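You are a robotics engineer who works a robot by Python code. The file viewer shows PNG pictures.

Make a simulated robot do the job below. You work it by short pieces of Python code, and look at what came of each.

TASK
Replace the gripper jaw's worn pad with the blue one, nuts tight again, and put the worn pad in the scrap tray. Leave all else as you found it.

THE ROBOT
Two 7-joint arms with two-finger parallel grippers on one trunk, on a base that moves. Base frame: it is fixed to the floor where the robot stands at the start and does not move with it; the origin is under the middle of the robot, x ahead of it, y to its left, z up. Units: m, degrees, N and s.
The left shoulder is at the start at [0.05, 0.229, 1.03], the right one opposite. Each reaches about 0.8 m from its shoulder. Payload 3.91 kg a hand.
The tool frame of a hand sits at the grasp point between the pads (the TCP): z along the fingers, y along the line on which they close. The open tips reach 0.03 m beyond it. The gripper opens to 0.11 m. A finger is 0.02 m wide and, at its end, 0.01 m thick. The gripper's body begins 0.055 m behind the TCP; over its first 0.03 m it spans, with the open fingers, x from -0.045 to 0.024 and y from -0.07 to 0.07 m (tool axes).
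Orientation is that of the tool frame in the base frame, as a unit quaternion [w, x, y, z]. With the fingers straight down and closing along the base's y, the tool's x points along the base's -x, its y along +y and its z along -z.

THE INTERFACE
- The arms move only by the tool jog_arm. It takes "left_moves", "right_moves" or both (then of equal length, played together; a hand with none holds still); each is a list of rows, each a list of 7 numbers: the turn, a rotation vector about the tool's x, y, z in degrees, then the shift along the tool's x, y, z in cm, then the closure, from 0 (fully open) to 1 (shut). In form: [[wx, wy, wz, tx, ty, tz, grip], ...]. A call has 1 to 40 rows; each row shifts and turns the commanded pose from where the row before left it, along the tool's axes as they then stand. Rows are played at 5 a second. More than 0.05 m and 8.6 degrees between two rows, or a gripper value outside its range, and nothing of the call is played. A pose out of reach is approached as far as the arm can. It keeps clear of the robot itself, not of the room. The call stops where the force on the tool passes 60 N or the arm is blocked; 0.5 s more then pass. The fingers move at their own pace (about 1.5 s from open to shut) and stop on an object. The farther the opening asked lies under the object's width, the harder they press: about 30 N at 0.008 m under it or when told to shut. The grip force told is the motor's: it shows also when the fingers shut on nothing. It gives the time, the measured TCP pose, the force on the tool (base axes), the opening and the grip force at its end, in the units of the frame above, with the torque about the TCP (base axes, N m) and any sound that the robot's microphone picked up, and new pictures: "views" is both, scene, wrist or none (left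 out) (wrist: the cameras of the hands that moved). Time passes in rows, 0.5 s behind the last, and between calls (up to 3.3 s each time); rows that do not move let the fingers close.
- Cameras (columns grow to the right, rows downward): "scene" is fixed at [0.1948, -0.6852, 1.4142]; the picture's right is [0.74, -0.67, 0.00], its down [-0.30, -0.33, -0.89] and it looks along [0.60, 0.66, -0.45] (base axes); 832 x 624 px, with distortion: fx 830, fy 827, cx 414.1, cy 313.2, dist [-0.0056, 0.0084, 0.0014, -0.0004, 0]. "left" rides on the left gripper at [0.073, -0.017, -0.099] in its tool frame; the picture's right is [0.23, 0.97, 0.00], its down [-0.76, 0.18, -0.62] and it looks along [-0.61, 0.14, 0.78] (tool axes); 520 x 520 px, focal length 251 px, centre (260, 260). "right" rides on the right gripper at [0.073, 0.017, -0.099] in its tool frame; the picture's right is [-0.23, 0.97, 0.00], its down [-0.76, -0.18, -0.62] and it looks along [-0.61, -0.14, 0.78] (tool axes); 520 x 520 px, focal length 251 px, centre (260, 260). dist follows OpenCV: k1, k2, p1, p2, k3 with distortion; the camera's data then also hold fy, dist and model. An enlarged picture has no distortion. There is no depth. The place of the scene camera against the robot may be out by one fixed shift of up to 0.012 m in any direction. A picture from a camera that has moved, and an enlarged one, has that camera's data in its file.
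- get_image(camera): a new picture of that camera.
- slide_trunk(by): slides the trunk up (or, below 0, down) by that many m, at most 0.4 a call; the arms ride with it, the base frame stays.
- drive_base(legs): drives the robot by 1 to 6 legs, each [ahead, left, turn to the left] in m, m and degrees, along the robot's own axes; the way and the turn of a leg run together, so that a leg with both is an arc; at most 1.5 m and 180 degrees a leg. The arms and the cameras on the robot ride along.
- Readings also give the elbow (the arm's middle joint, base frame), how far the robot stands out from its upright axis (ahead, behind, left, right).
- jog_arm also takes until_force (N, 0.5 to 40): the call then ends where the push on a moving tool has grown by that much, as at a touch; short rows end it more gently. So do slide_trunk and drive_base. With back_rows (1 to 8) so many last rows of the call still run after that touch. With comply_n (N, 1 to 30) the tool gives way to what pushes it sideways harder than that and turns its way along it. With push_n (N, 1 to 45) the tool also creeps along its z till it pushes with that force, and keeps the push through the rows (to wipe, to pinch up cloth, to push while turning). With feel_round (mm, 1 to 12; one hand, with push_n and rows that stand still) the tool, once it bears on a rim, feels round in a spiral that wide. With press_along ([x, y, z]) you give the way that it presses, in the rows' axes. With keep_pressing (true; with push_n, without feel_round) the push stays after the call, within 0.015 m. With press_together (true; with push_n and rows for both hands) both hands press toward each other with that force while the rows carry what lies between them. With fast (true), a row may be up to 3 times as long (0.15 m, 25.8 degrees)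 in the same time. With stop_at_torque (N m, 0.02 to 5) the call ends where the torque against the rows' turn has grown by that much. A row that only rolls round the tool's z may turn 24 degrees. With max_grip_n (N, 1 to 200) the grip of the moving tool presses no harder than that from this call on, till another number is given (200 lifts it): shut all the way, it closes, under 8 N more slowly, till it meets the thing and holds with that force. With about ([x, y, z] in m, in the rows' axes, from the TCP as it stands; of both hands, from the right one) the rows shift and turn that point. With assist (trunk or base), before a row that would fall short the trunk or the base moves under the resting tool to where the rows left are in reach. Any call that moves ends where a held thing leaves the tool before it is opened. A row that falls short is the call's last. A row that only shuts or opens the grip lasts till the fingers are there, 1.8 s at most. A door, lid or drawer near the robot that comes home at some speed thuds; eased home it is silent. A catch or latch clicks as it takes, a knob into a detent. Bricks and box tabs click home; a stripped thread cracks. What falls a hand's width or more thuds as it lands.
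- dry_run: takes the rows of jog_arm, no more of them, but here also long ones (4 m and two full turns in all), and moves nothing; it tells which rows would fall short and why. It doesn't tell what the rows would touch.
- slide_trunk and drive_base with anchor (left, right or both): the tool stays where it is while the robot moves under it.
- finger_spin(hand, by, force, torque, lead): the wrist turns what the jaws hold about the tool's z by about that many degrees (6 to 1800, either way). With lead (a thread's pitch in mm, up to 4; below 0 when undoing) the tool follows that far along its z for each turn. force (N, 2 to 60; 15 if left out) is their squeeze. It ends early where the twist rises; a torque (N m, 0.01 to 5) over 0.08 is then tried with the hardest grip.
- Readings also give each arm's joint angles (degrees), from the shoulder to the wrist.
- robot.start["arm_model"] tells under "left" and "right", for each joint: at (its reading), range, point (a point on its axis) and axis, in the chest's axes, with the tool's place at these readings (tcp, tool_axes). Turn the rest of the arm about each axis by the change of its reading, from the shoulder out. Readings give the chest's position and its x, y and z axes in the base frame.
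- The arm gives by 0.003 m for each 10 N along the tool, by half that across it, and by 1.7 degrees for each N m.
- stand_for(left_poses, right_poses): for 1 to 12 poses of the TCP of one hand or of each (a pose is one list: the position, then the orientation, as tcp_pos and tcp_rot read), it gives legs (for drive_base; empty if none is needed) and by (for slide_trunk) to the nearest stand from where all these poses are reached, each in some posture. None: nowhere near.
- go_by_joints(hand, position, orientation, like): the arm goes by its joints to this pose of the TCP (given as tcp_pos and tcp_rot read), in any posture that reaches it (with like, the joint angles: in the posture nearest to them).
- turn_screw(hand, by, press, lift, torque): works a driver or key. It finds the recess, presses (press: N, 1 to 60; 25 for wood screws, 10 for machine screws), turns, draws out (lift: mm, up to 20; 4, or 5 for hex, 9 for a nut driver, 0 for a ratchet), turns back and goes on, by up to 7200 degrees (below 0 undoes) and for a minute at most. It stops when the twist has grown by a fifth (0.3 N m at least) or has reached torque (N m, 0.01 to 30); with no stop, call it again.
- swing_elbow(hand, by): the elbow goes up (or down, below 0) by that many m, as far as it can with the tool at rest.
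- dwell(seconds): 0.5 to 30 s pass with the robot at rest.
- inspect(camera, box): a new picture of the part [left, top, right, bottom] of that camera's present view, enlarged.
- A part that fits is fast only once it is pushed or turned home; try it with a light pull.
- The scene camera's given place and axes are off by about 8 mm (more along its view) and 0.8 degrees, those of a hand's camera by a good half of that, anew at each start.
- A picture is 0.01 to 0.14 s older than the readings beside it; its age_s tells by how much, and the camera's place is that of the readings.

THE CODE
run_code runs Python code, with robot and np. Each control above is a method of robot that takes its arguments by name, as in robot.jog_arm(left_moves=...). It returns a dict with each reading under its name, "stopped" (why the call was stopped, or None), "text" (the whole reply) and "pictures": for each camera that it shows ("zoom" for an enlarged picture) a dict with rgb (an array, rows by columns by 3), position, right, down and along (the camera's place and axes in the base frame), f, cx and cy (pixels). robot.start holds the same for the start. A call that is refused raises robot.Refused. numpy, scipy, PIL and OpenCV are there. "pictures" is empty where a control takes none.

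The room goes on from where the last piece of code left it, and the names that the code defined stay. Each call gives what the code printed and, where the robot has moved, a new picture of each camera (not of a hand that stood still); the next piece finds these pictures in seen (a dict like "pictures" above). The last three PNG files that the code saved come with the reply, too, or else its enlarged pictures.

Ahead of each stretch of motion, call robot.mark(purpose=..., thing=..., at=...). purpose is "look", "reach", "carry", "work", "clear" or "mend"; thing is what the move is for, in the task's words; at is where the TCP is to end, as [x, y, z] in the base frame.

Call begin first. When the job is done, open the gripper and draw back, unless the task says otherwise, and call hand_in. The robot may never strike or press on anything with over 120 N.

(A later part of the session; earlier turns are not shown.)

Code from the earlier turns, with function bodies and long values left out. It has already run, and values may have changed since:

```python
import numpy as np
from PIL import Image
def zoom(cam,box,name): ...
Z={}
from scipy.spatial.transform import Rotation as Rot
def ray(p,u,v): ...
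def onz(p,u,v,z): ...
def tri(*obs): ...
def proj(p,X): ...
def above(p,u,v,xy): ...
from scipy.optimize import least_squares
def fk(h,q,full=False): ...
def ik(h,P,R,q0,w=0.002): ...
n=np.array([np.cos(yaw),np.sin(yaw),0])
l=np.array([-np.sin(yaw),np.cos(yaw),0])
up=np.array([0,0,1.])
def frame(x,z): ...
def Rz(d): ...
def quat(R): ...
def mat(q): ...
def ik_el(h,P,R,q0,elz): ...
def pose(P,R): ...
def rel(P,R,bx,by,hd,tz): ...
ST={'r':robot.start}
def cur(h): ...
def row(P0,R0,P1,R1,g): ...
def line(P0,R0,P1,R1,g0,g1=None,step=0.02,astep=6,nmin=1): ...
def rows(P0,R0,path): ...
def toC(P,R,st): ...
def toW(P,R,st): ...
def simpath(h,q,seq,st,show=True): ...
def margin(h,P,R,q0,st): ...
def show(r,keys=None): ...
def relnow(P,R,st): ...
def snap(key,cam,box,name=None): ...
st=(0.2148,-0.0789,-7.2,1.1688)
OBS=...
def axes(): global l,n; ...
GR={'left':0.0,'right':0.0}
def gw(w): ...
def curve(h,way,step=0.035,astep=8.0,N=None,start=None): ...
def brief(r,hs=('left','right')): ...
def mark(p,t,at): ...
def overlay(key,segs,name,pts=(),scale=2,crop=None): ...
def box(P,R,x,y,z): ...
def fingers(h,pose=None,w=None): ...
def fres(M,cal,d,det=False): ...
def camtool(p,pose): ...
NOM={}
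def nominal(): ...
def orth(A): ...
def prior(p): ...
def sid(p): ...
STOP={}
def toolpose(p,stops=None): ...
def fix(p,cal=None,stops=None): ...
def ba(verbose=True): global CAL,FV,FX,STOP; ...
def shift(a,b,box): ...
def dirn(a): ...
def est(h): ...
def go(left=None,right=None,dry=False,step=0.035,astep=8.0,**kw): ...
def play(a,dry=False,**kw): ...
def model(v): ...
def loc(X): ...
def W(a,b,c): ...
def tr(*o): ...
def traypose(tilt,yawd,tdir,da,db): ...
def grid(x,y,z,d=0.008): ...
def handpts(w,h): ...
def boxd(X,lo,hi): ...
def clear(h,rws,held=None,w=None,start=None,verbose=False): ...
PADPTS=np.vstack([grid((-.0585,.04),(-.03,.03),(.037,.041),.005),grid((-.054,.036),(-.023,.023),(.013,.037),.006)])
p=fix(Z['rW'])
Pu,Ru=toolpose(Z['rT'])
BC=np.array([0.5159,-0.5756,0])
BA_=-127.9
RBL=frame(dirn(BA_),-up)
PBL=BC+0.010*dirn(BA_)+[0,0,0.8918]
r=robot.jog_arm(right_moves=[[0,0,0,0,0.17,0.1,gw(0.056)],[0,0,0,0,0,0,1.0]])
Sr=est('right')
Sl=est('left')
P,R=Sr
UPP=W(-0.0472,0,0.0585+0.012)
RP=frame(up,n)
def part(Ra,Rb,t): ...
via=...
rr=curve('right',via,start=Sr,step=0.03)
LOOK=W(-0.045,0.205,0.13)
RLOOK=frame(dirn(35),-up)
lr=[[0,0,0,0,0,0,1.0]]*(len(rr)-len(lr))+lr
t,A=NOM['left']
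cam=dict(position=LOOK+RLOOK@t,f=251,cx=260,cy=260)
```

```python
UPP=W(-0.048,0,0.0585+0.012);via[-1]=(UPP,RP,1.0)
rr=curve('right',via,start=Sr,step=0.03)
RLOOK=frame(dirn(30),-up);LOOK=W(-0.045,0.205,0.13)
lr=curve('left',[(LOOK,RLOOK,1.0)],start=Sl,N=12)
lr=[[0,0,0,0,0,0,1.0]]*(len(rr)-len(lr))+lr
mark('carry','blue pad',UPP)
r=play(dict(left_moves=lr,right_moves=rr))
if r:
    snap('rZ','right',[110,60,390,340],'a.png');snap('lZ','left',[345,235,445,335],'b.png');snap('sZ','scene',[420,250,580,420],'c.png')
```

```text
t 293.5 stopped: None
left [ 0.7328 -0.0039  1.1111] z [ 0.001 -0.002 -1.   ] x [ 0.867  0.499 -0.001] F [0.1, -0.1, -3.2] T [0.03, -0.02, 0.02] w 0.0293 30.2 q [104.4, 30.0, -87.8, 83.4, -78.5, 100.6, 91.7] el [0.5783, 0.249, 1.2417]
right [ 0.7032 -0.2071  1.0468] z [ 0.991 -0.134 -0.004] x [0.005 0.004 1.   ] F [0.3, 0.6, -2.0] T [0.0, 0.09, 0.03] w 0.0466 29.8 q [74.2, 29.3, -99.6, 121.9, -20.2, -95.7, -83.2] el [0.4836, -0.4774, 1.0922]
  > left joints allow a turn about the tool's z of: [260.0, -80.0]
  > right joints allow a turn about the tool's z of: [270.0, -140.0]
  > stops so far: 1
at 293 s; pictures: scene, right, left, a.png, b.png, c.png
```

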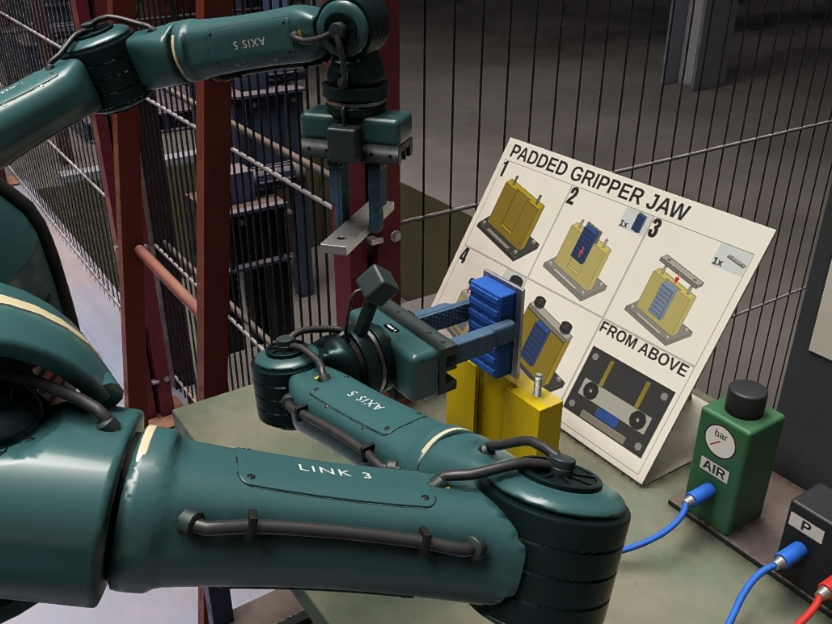

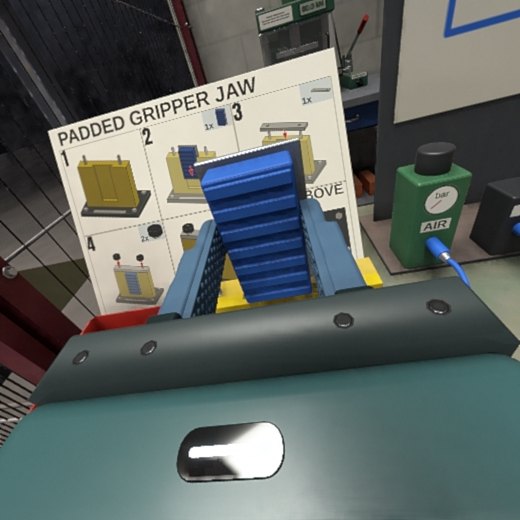

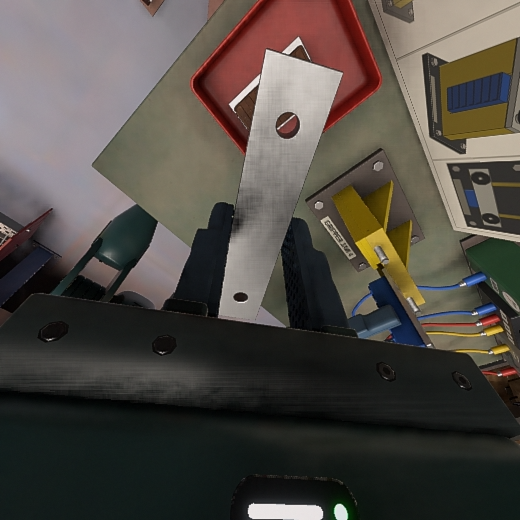

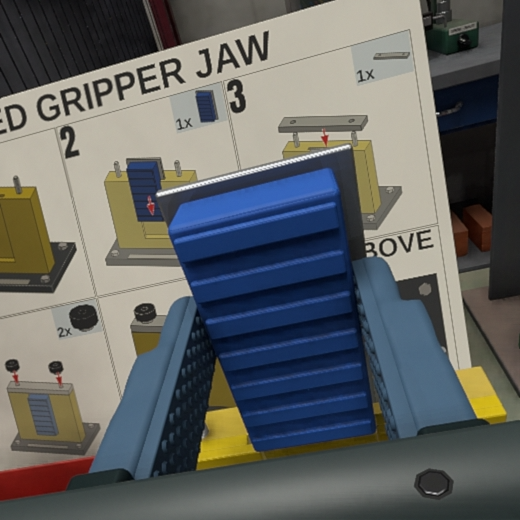

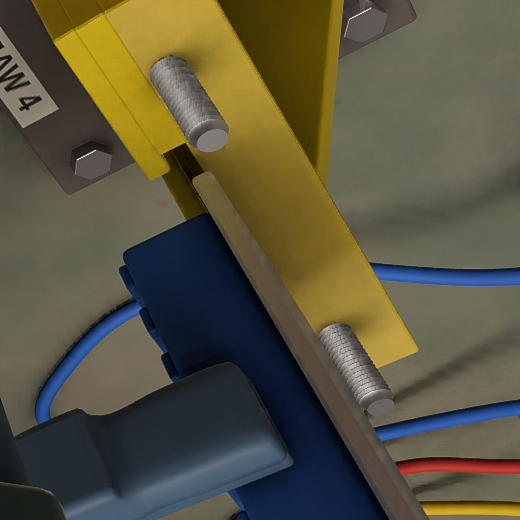

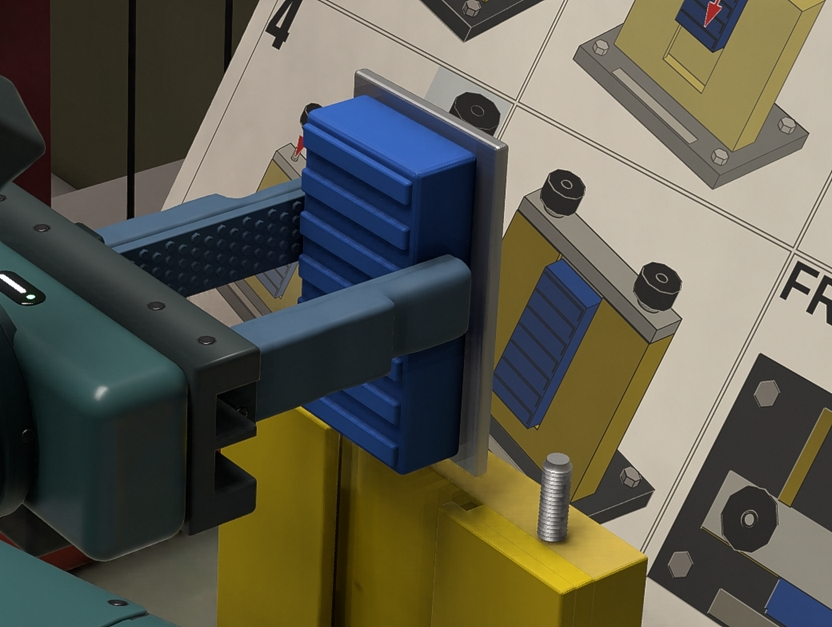

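```python
snap('sZ2','scene',[470,345,550,415],'a.png');snap('lZ2','left',[370,275,445,350],'b.png');snap('rZ2','right',[185,120,315,250],'c.png')
OBS['lZ']=dict(topFL=(56,39),topBR=(417,350),SL=(150,179),studL=(211,140),studR=(381,407),boltFR=(92,162),boltBR=(365,22),labBR=(60,112),labFR=(27,139))
OBS['sV']=dict(topFL=(235,75),topFR=(555,299),topBR=(635,267),SL=(333,143),SR=(440,216),studL=(318,22),studR=(549,173),botFL=(227,384),boltFL=(174,389),boltBR=(705,538),labFL=(190,454),labBL=(221,440))
OBS['rZ']=dict(topBR=(481,367),topFR=(507,421))
ba();C0=np.array([FV['x'],FV['y'],FV['z']])
```

```text
cost 121.0 692
{'x': (0.749, 0.0002), 'y': (-0.2141, 0.0002), 'z': (0.9799, 0.0003), 'yaw': (-0.1406, 0.0013), 'L': (0.1494, 0.0003), 'T': (0.0295, 0.0001), 'H': (0.1175, 0.0003), 'bar': (0.0105, 0.0001), 'sw': (0.0495, 0.0003), 'ns': (0.1062, 0.0003), 'nh': (0.0295, 0.0002), 'na': (0.0001, 0.0001), 'bx': (-0.0359, 0.0002), 'by': (0.0761, 0.0002), 'bz': (0.0044, 0.0003), 'bx2': (0.0553, 0.0002), 'lx1': (-0.0479, 0.0002), 'lx2': (-0.0349, 0.0002), 'ly': (0.0503, 0.0002), 'zt': (0.029, 0.0004), 'hx': (0.0098, 0.0001), 'dy': (0.0011, 0.0001), 'sh': (0.0245, 0.0002)} yaw -8.054944261805119
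scene [  3.9286  -5.4432 -15.8113] [-0.5209 -0.0861 -0.2352]
left [-0.0023 -2.2711  3.8387] [-0.2047  0.3473  0.1482]
right [ 0.2817  1.2992 -4.4562] [ 0.3507 -0.4744  0.0516]
[('rA', 'botFR', array([-4.,  1.])), ('lA', 'barBL', array([ 0.1, -3.6])), ('r1', 'botFL', array([-3.6,  0.4])), ('lZ', 'labFR', array([ -4.1, -10.4])), ('rZ', 'topFR', array([-0.6, -7.6])), ('rJ', (-1, -1), array([-0.3, -3.8]))]
nutL [ 0.7565 -0.1616  1.0095] nutR [ 0.7417 -0.2667  1.0095] stop rms 0.0003181658907962919
at 293 s; pictures: a.png, b.png, c.png
```

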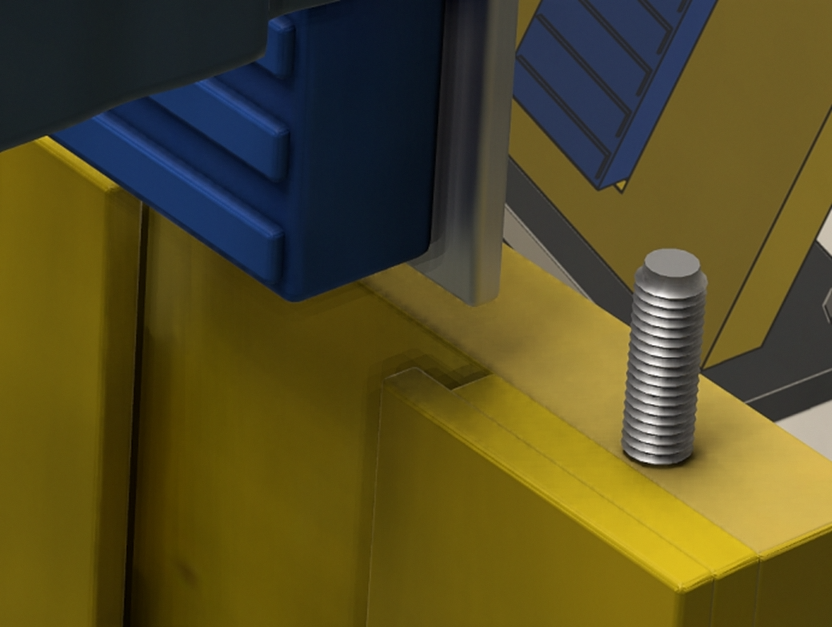

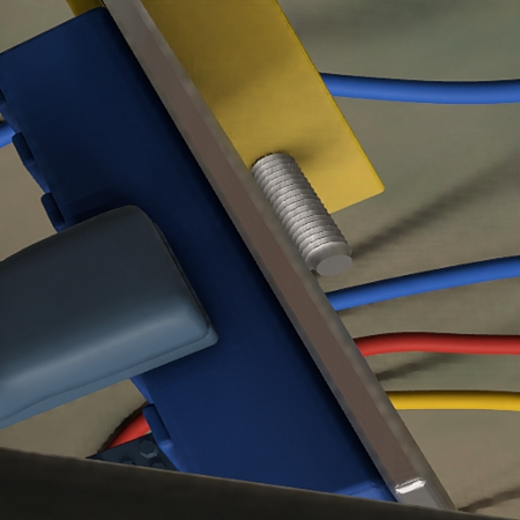

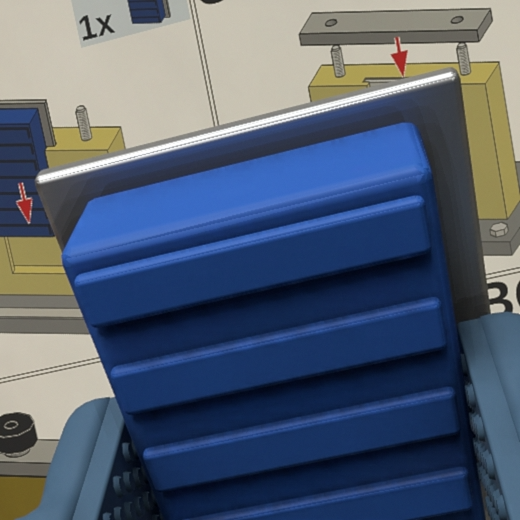

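```python
OBS['lZ'].pop('labFR');OBS['rZ'].pop('topFR');ba(False);C0=np.array([FV['x'],FV['y'],FV['z']])
def padmodel(x):
    Lp,Wp,tp,Lr,Wr,Hr=x[6:12];m={}
    for c_,sc in(('T',1),('B',-1)):
        for b_,sb in(('L',1),('R',-1)):
            m['p'+c_+'F'+b_]=(-tp/2,sb*Wp/2,sc*Lp/2);m['p'+c_+'B'+b_]=(tp/2,sb*Wp/2,sc*Lp/2)
            m['r'+c_+'F'+b_]=(-tp/2-Hr,sb*Wr/2,sc*Lr/2);m['r'+c_+'B'+b_]=(-tp/2,sb*Wr/2,sc*Lr/2)
    R=Rot.from_rotvec(x[3:6]).as_matrix()
    return {k:W(*(x[:3]+R@np.array(v))) for k,v in m.items()}
DIM=np.array([0.0985,0.0585,0.0035,0.089,0.046,0.0215])
def padfit(obs,z0=0.06):
    def f(x,det=False):
        M=padmodel(x);res=[];D=[]
        for k,o in obs.items():
            p=fix(Z[k])
            for nm,uv in o.items():
                e=proj(p,M[nm])-uv;res+=list(e/np.hypot(1.3,0.0003*p['f']/np.linalg.norm(M[nm]-p['position'])));D.append((k,nm,e.round(1)))
        res+=list((x[6:]-DIM)/0.0007)
        return D if det else np.array(res)
    s=least_squares(f,np.r_[-0.0075,0,z0,0,0,0,DIM],x_scale=0.001,loss='soft_l1');x=s.x;M=padmodel(x)
    print('centre',x[:3]*1000,'rot deg (about back,left,up)',np.degrees(x[3:6]),'dims',x[6:]*1000,'cost',s.cost)
    for k in('pBFL','pBBL','pBFR','pBBR','pTFL','pTFR'):print(k,loc(M[k])*1000)
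    print([d for d in f(x,True) if np.abs(d[2]).max()>3])
    return x
PO={'sZ2':dict(pBFR=(473,306),pBBR=(497,297),rBFR=(293,302),rBBR=(428,249)),
'sZ':dict(pTFL=(355,73),pTFR=(496,151),pTBR=(509,145)),
'lZ':dict(pBFL=(191,179),pBBL=(208,170),rBBL=(206,212),rBFL=(122,254)),
'lZ2':dict(pTFL=(393,490),pTBL=(424,478)),
'rZ2':dict(pTFL=(37,181),pTFR=(457,75)),'rZ':dict(rBFL=(255,452),rBFR=(375,432))}
xp=padfit(PO)
for k,o in dict(sZ2=dict(slotFR=(452,391),slotBR=(492,375),lipBR=(417,367),lipFR=(385,379)),lZ=dict(slotFL=(162,154),slotBL=(186,142),lipBL=(169,171),lipFL=(150,179))).items():
    for nm,uv in o.items(): print(k,nm,loc(onz(fix(Z[k]),*uv,C0[2]))*1000)
P,R=toolpose(Z['rZ']);print(loc(P)*1000,R[:,2],R[:,0])
```

```text
centre [-5.4779 -0.1276 58.255 ] rot deg (about back,left,up) [-0.2967  0.1296  0.3613] dims [97.9465 58.5586  3.8639 88.9729 45.615  20.6876] cost 7.107654678049094
pBFL [-7.7046 28.8846  9.1355]
pBBL [-3.8407 28.9089  9.1267]
pBFR [ -7.335  -29.6721   9.4384]
pBBR [ -3.4711 -29.6478   9.4296]
pTFL [ -7.4846  29.3925 107.0804]
pTFR [ -7.115  -29.1642 107.3833]
[('sZ2', 'rBBR', array([ 7.1, -1.2])), ('lZ', 'rBBL', array([ 3.8, -2. ]))]
sZ2 slotFR [-10.2247 -30.7477   0.    ]
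sZ2 slotBR [ -4.3315 -30.6777   0.    ]
sZ2 lipBR [-10.2586 -24.7135   0.    ]
sZ2 lipFR [-14.8608 -24.6578   0.    ]
lZ slotFL [-10.0626  30.3614   0.    ]
lZ slotBL [-4.4733 30.3159  0.    ]
lZ lipBL [-10.8526  24.4859   0.    ]
lZ lipFL [-15.2046  24.9246   0.    ]
[-45.7043  -0.0895  67.4793] [ 0.9908 -0.1352 -0.0029] [0.0035 0.0041 1.    ]
at 293 s; pictures: none, as the robot has not moved
```

```python
DIM=np.array([0.098,0.0586,0.0039,0.089,0.0456,0.0207])
def wrow(R,d,w=(0,0,0),g=1.0):
    # d, w in jaw axes (mm, deg)
    A=np.c_[n,l,up];return [float(x) for x in R.T@A@np.array(w,float)]+[float(x) for x in R.T@A@np.array(d,float)/10]+[g]
mark('carry','blue pad',W(-0.0475,0,-0.04))
r=robot.jog_arm(right_moves=[wrow(R,(-0.3,0.1,-2),(0.08,0,-0.1))]*3+[[0,0,0,0,0,0,1.0]],until_force=4);brief(r,['right'])
snap('sA2','scene',[470,345,550,415],'a.png');snap('lA2','left',[345,235,445,335],'b.png')
print(shift('sZ2','sA2',(240,150,500,310)) if False else '')
```

```text
t 294.6 stopped: None
right [ 0.7014 -0.2077  1.0411] z [ 0.989 -0.145 -0.003] x [ 0.003 -0.004  1.   ] F [-0.3, -0.2, -2.5] T [0.02, 0.05, 0.02] w 0.0466 30.1 q [73.3, 29.0, -99.9, 121.4, -21.0, -96.2, -82.4] el [0.4857, -0.4751, 1.0887]
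  > right joints allow a turn about the tool's z of: [270.0, -140.0]
  > stops so far: 1
at 295 s; pictures: scene, right, a.png, b.png
```

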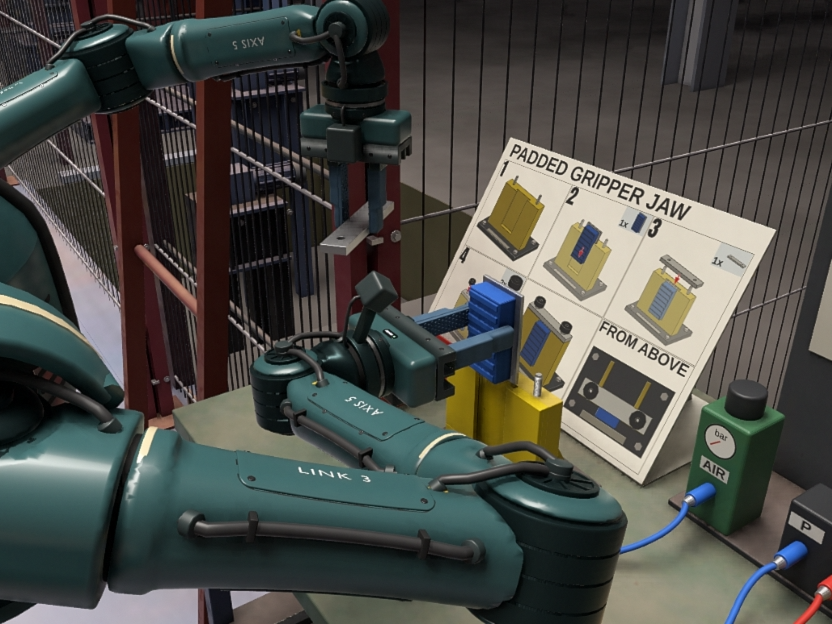

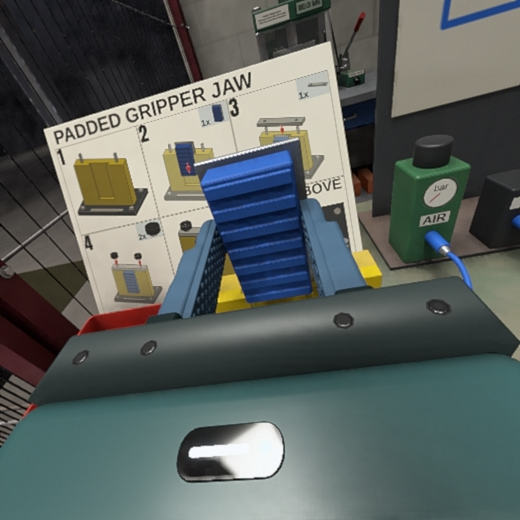

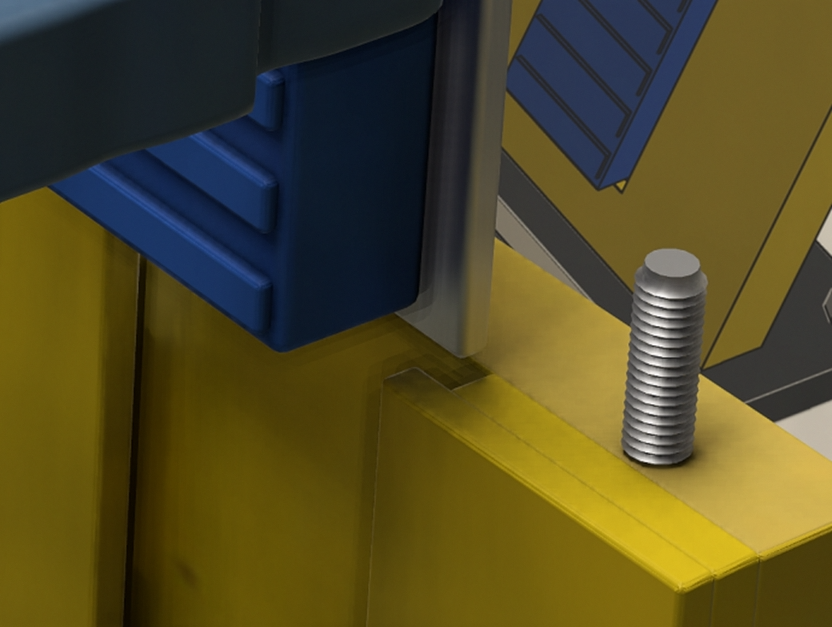

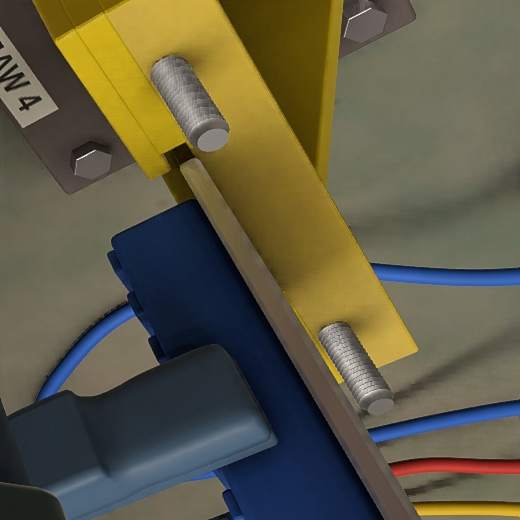

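```python
snap('sA3','scene',[420,250,580,420],'a.png');snap('lA3','left',[370,275,445,350],'b.png');snap('rA3','right',[185,120,315,250]);snap('rA4','right',[110,60,390,340])
print(sid(Z['lA2']),sid(Z['lZ']))
print(shift('rZ2','rA3',(100,200,400,400)))
PO2={'sA2':dict(pBFR=(462,358),pBBR=(486,349),rBFR=(282,353)),
'lA2':dict(pBFL=(181,165),pBBL=(198,156),rBFL=(110,238))}
for k,o in PO2.items():
    for nm,uv in o.items():
        print(k,nm,[ (loc(onz(fix(Z[k]),*uv,C0[2]+z))*1000).round(1) for z in(0.002,0.003,0.004)])
```

```text
('left', np.float64(0.7882), np.float64(0.0474), np.float64(1.2087)) ('left', np.float64(0.7884), np.float64(0.0473), np.float64(1.2086))
(array([0., 0.]), 0.9988993406295776)
sA2 pBFR [array([ -7. , -28.4,   2. ]), array([ -8.1, -29.6,   3. ]), array([ -9.1, -30.8,   4. ])]
sA2 pBBR [array([ -3.5, -28.5,   2. ]), array([ -4.6, -29.7,   3. ]), array([ -5.7, -30.9,   4. ])]
sA2 rBFR [array([-23.1, -16.4,   2. ]), array([-24.2, -17.6,   3. ]), array([-25.2, -18.8,   4. ])]
lA2 pBFL [array([-7.1, 26.7,  2. ]), array([-7.1, 27.8,  3. ]), array([-7. , 28.9,  4. ])]
lA2 pBBL [array([-3.1, 26.9,  2. ]), array([-3.1, 27.9,  3. ]), array([-3.1, 29. ,  4. ])]
lA2 rBFL [array([-29.1,  15.5,   2. ]), array([-28.9,  16.6,   3. ]), array([-28.8,  17.7,   4. ])]
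at 295 s; pictures: a.png, b.png
```

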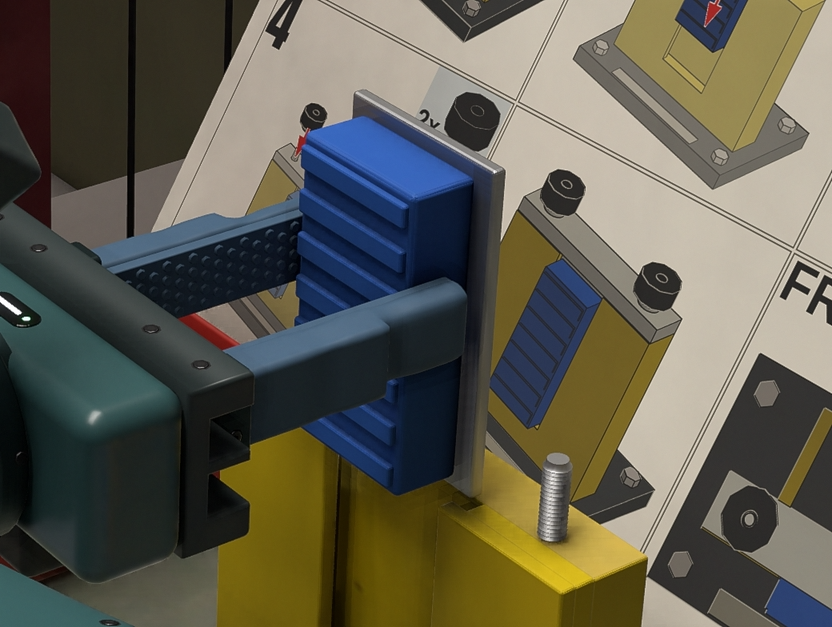

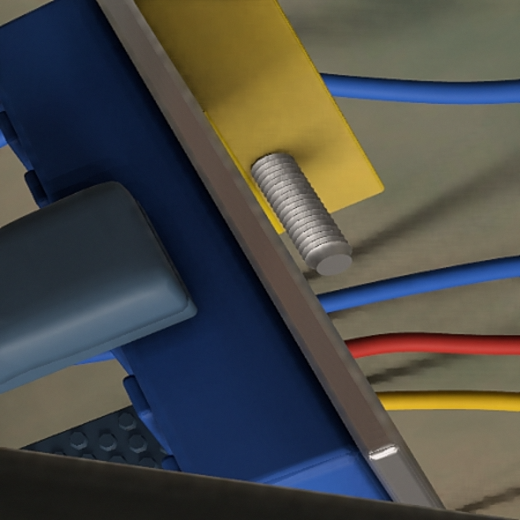

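```python
STOP[sid(Z['lA2'])]=STOP[sid(Z['lZ'])]
PO2['sA3']=dict(pTFL=(353,94),pTFR=(491,173),pTBR=(504,167))
PO2['lA3']=dict(pTFL=(367,456),pTBL=(398,444))
xp=padfit(PO2)
P,R=toolpose(Z['rA3']);print(loc(P)*1000,R[:,2],R[:,0])
```

```text
centre [-6.5214 -0.9435 52.5928] rot deg (about back,left,up) [-0.3013 -0.1157 -0.8597] dims [98.3401 58.3385  3.8537 89.0237 45.8023 20.8738] cost 1.7548280494573425
pBFL [-7.9129 27.9917  3.2666]
pBBL [-4.0596 27.9338  3.2746]
pBFR [ -8.7886 -30.3395   3.5725]
pBBR [ -4.9353 -30.3973   3.5804]
pTFL [ -8.1076  28.5102 101.6052]
pTFR [ -8.9832 -29.8209 101.9111]
[]
[-47.6034  -0.6186  61.2927] [ 0.9894 -0.1453 -0.0031] [ 0.0023 -0.0059  1.    ]
at 295 s; pictures: none, as the robot has not moved
```

```python
mark('work','blue pad',W(-0.048,0,-0.041))
rw=[wrow(R,(-0.9,1.1,-0.4),(0.1,0,0.5)),wrow(R,(0,0,-0.8)),wrow(R,(0,0,-1.2))]+[wrow(R,(0,0,-2.0))]*6
r=robot.jog_arm(right_moves=rw,until_force=4);brief(r,['right'])
snap('sB2','scene',[470,345,550,415],'a.png');snap('lB3','left',[345,235,445,335],'b.png')
print(loc(est('right')[0])*1000)
```

```text
t 296.5 stopped: stopped in row 7 (right hand): the force on the tool changed by as much as was asked; the commanded pose now lies on the row's line, as far along as the tool got
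right [ 0.7028 -0.2054  1.0384] z [ 0.99  -0.141  0.001] x [-0.002 -0.006  1.   ] F [1.1, -1.2, -0.6] T [-0.04, -0.01, -0.07] w 0.0466 29.8 q [72.7, 28.7, -100.3, 121.0, -22.1, -96.1, -82.0] el [0.4863, -0.4741, 1.082]
  > right joints allow a turn about the tool's z of: [270.0, -140.0]
  > stops so far: 1
  > stopped in row 7 (right hand): the force on the tool changed by as much as was asked; the commanded pose now lies on the row's line, as far along as the tool got
[-47.5934   2.2967  58.4366]
at 296 s; pictures: scene, right, a.png, b.png
```

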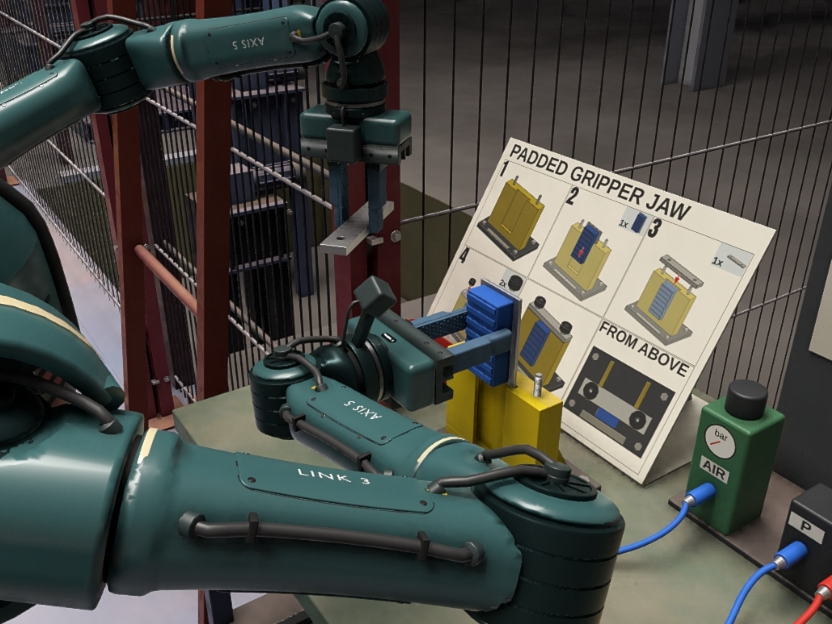

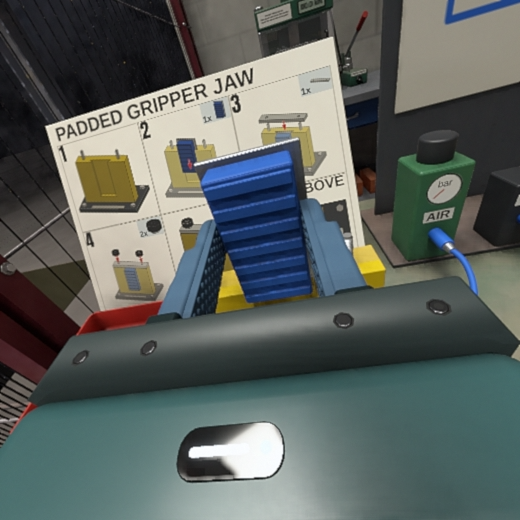

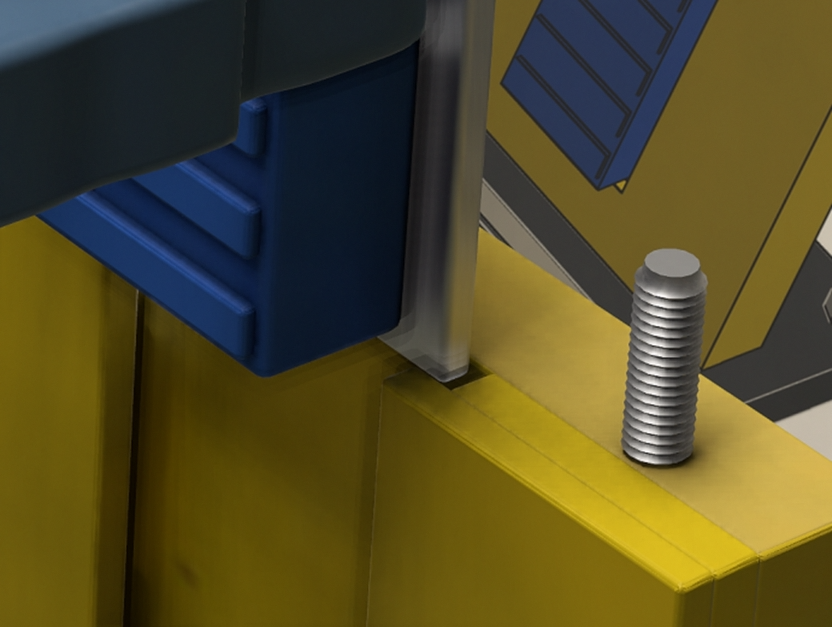

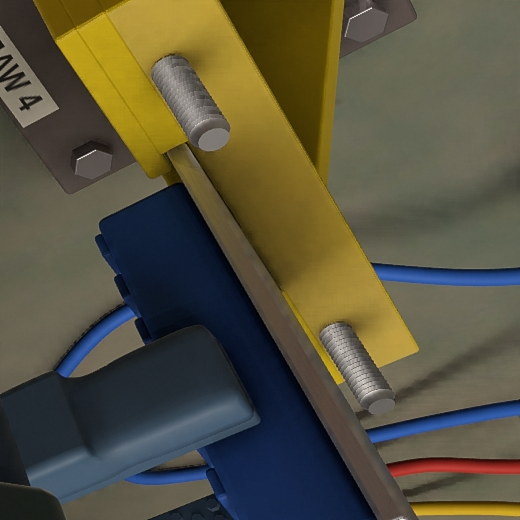

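```python
STOP[sid(Z['lB3'])]=STOP[sid(Z['lZ'])]
for k,o in {'sB2':dict(pBFR=(445,381),pBBR=(468,372)),'lB3':dict(pBFL=(166,151),pBBL=(184,143))}.items():
    for nm,uv in o.items():
        print(k,nm,[ (loc(onz(fix(Z[k]),*uv,C0[2]+z))*1000).round(1) for z in(-0.0005,0,0.0005)])
def crop(key,box,name,s=5):
    Image.fromarray(Z[key]['rgb']).crop(box).resize(((box[2]-box[0])*s,(box[3]-box[1])*s),Image.BICUBIC).save(name)
snap('lB4','left',[355,240,405,290],'a.png');snap('sB3','scene',[420,250,580,420],'b.png');crop('sB2',(380,320,520,420),'c.png')
```

```text
sB2 pBFR [array([ -9. , -28.1,  -0.5]), array([ -9.5, -28.7,   0. ]), array([-10.1, -29.3,   0.5])]
sB2 pBBR [array([ -5.6, -28.1,  -0.5]), array([ -6.2, -28.7,   0. ]), array([ -6.7, -29.3,   0.5])]
lB3 pBFL [array([-9. , 30.1, -0.5]), array([-9. , 30.6,  0. ]), array([-9. , 31.2,  0.5])]
lB3 pBBL [array([-4.9, 29.8, -0.5]), array([-4.9, 30.3,  0. ]), array([-4.9, 30.8,  0.5])]
at 296 s; pictures: a.png, b.png, c.png
```

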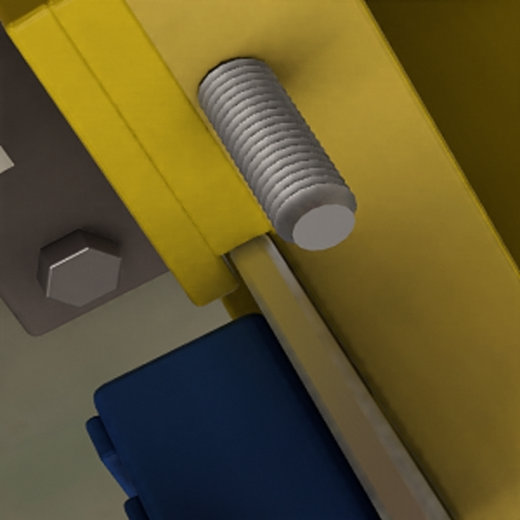

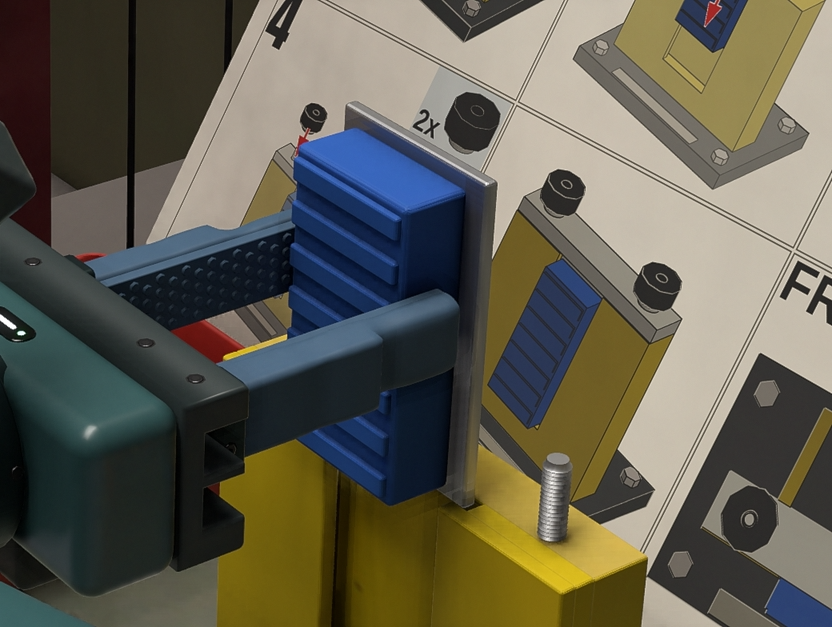

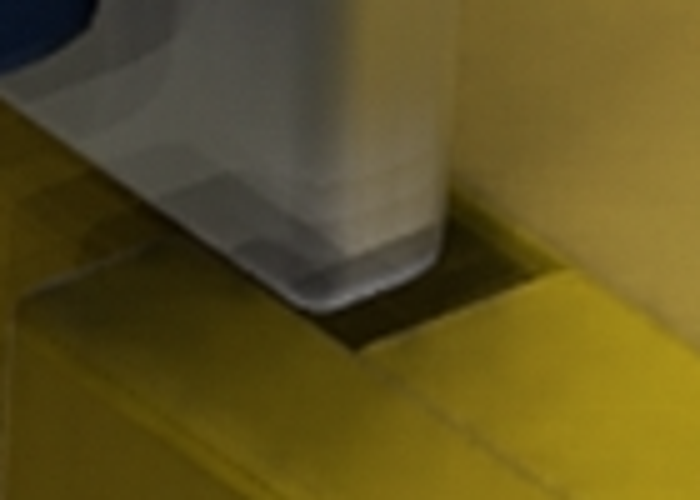

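```python
P,R=est('right')
rw=[wrow(R,(0,-0.7,0)),wrow(R,(0,-0.6,0)),wrow(R,(0,0,-0.5)),wrow(R,(0,0,-1.0))]+[wrow(R,(0,0,-2.0))]*6
r=robot.jog_arm(right_moves=rw,until_force=5);brief(r,['right'])
snap('sC2','scene',[470,345,550,415],'a.png');snap('lC4','left',[345,235,445,335],'b.png')
print(loc(est('right')[0])*1000)
```

```text
t 298.3 stopped: stopped in row 7 (right hand): the force on the tool changed by as much as was asked; the commanded pose now lies on the row's line, as far along as the tool got
right [ 0.7    -0.2062  1.0365] z [ 0.991 -0.134  0.007] x [-0.008 -0.007  1.   ] F [-0.4, -1.3, 0.2] T [0.08, -0.01, -0.01] w 0.0466 29.6 q [72.6, 29.1, -100.6, 121.2, -22.8, -95.6, -81.7] el [0.4827, -0.4779, 1.0829]
  > right joints allow a turn about the tool's z of: [270.0, -140.0]
  > stops so far: 1
  > stopped in row 7 (right hand): the force on the tool changed by as much as was asked; the commanded pose now lies on the row's line, as far along as the tool got
[-49.7029   0.3721  56.771 ]
at 298 s; pictures: scene, right, a.png, b.png
```

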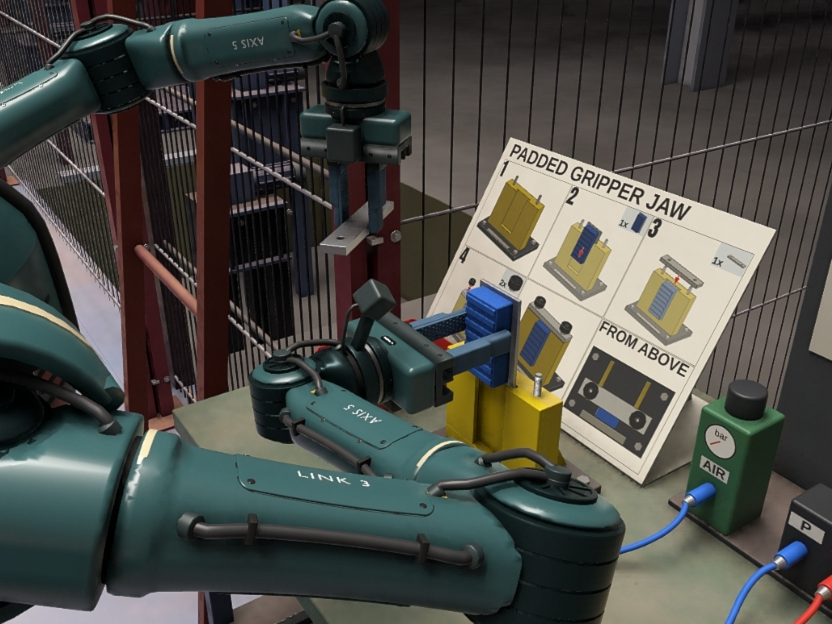

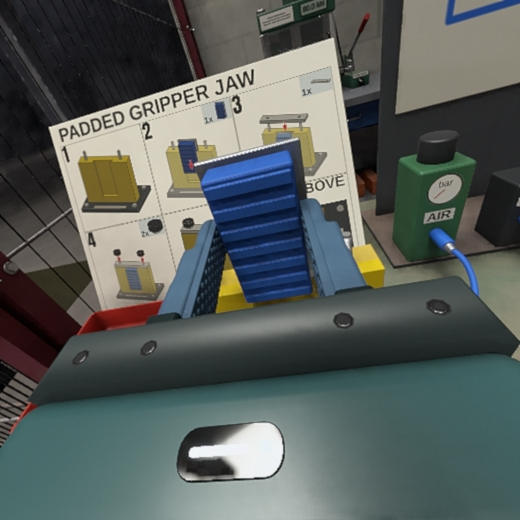

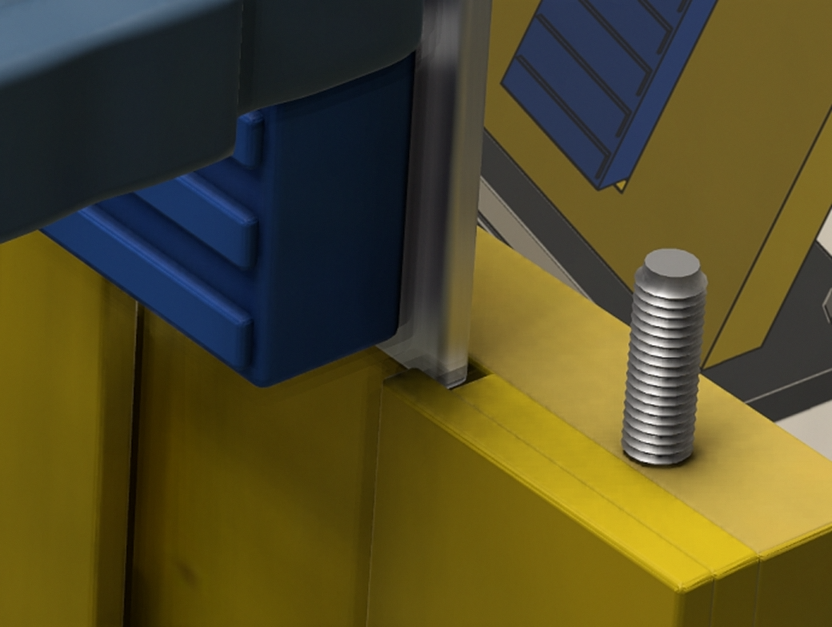

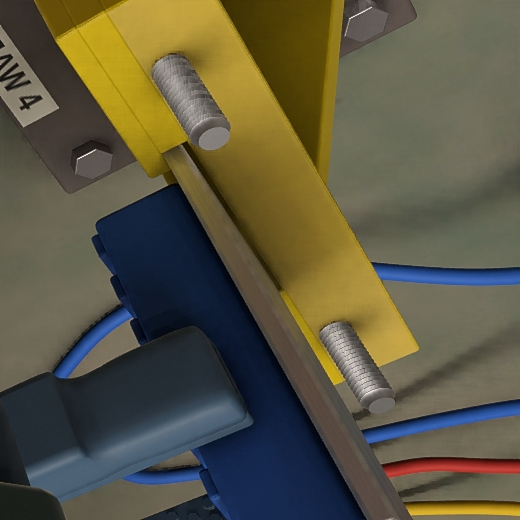

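```python
snap('lC5','left',[355,240,405,290],'a.png');snap('sC4','scene',[420,250,580,420]);crop('sC2',(380,320,520,420),'c.png')
crop('lC5',(190,200,320,330),'b.png')
snap('rC5','right',[185,120,315,250]);print(shift('rZ2','rC5',(100,200,400,400)))
```

```text
(array([0., 0.]), 0.9971407651901245)
at 298 s; pictures: a.png, c.png, b.png
```

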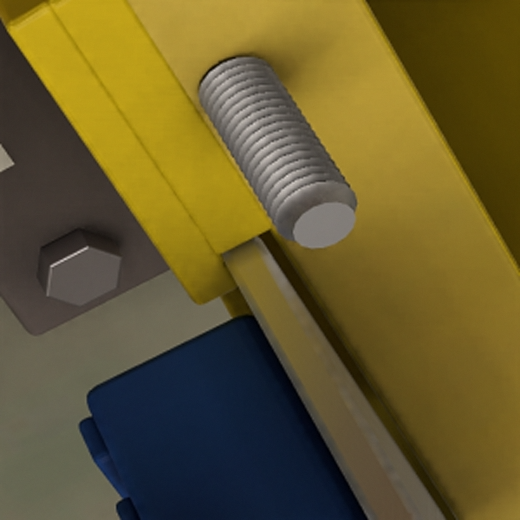

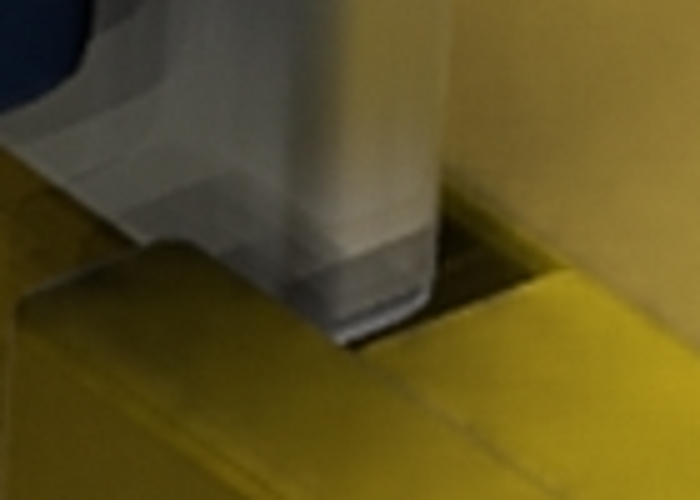

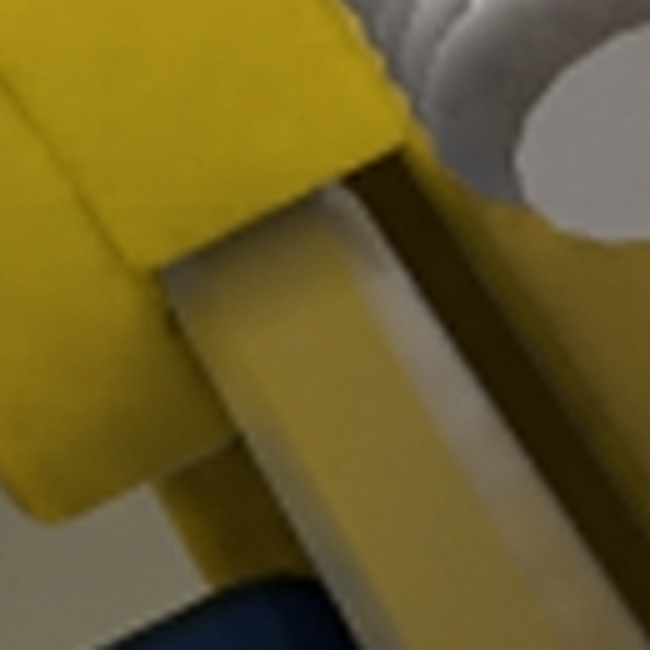

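```python
P,R=est('right')
rw=[wrow(R,(0.6,-0.1,0.2)),wrow(R,(0.5,-0.1,0)),wrow(R,(0,0,-0.5)),wrow(R,(0,0,-1.0))]+[wrow(R,(0,0,-2.0))]*6
r=robot.jog_arm(right_moves=rw,until_force=6);brief(r,['right'])
snap('sD2','scene',[470,345,550,415],'a.png');snap('lD4','left',[355,240,405,290],'b.png')
print(loc(est('right')[0])*1000)
```

```text
t 300.8 stopped: None
right [ 0.7008 -0.2074  1.0233] z [ 0.991 -0.131 -0.002] x [ 0.001 -0.002  1.   ] F [-1.1, -0.3, -2.0] T [0.0, 0.1, -0.01] w 0.0466 29.7 q [71.4, 29.0, -101.5, 119.9, -23.8, -95.0, -80.9] el [0.4806, -0.4749, 1.0783]
  > right joints allow a turn about the tool's z of: [280.0, -140.0]
  > stops so far: 1
[-48.1652  -0.4003  43.0015]
at 301 s; pictures: scene, right, a.png, b.png
```

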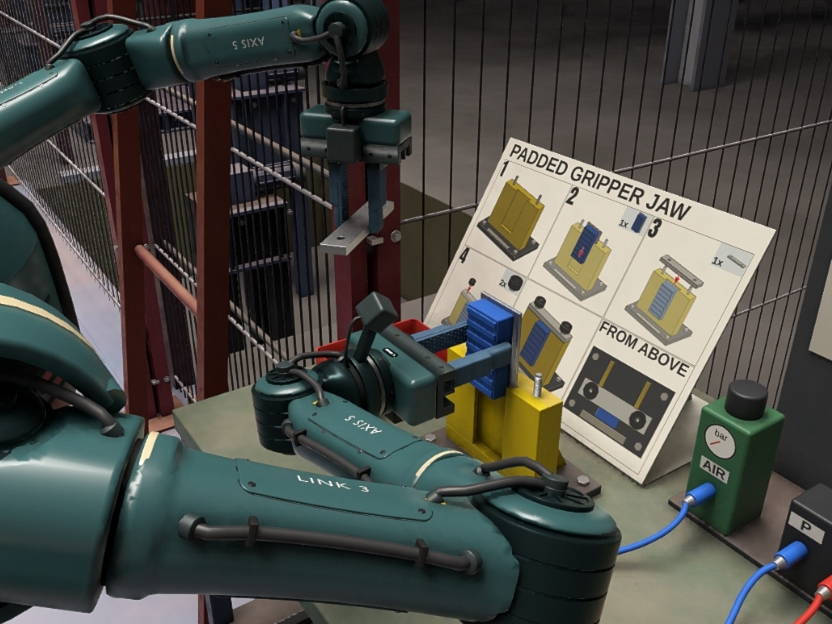

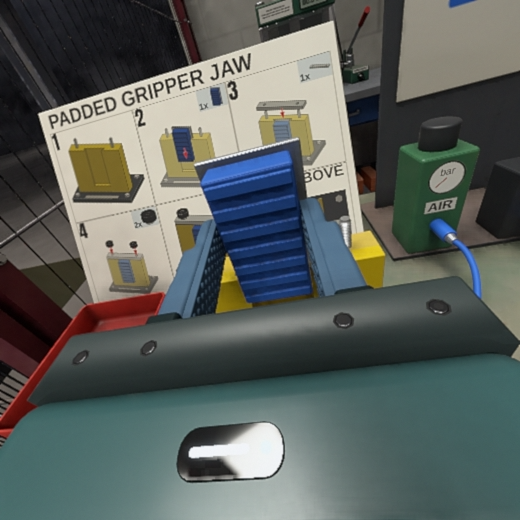

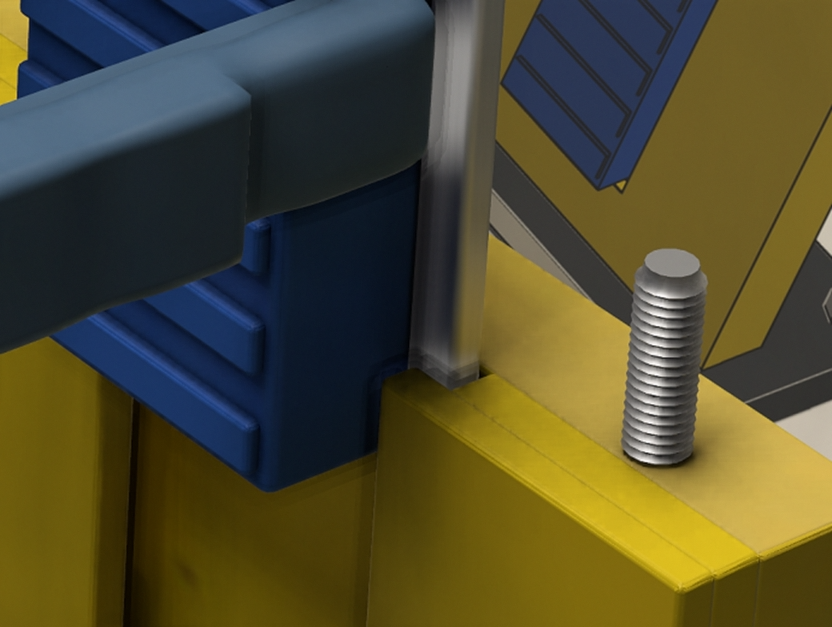

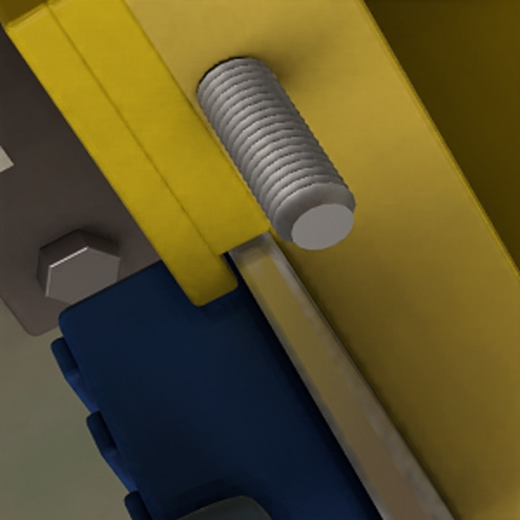

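```python
P,R=est('right')
Rn=P,R
# keep the commanded line vertical
rw=[wrow(R,(-0.05,0,-5.0))]*8+[wrow(R,(0,0,-5.0))]*7+[wrow(R,(0,0,-2.0))]*8
r=robot.jog_arm(right_moves=rw,until_force=10);brief(r,['right'])
snap('sE2','scene',[465,345,530,395],'a.png');snap('lE4','left',[345,235,445,335],'b.png');snap('rE4','right',[110,20,390,300],'c.png')
print(loc(est('right')[0])*1000)
```

```text
t 306.0 stopped: stopped in row 23 (right hand): the force on the tool changed by as much as was asked; the commanded pose now lies on the row's line, as far along as the tool got
right [ 0.7018 -0.2082  0.9397] z [ 0.991 -0.135  0.007] x [-0.007  0.     1.   ] F [-0.9, -0.5, 1.1] T [0.0, -0.02, -0.04] w 0.0466 29.9 q [63.6, 26.2, -107.7, 109.3, -33.3, -92.9, -72.4] el [0.471, -0.4622, 1.0417]
  > right joints allow a turn about the tool's z of: [290.0, -140.0]
  > stops so far: 1
  > stopped in row 23 (right hand): the force on the tool changed by as much as was asked; the commanded pose now lies on the row's line, as far along as the tool got
[-47.6963  -0.5097 -41.0264]
at 306 s; pictures: scene, right, a.png, b.png, c.png
```

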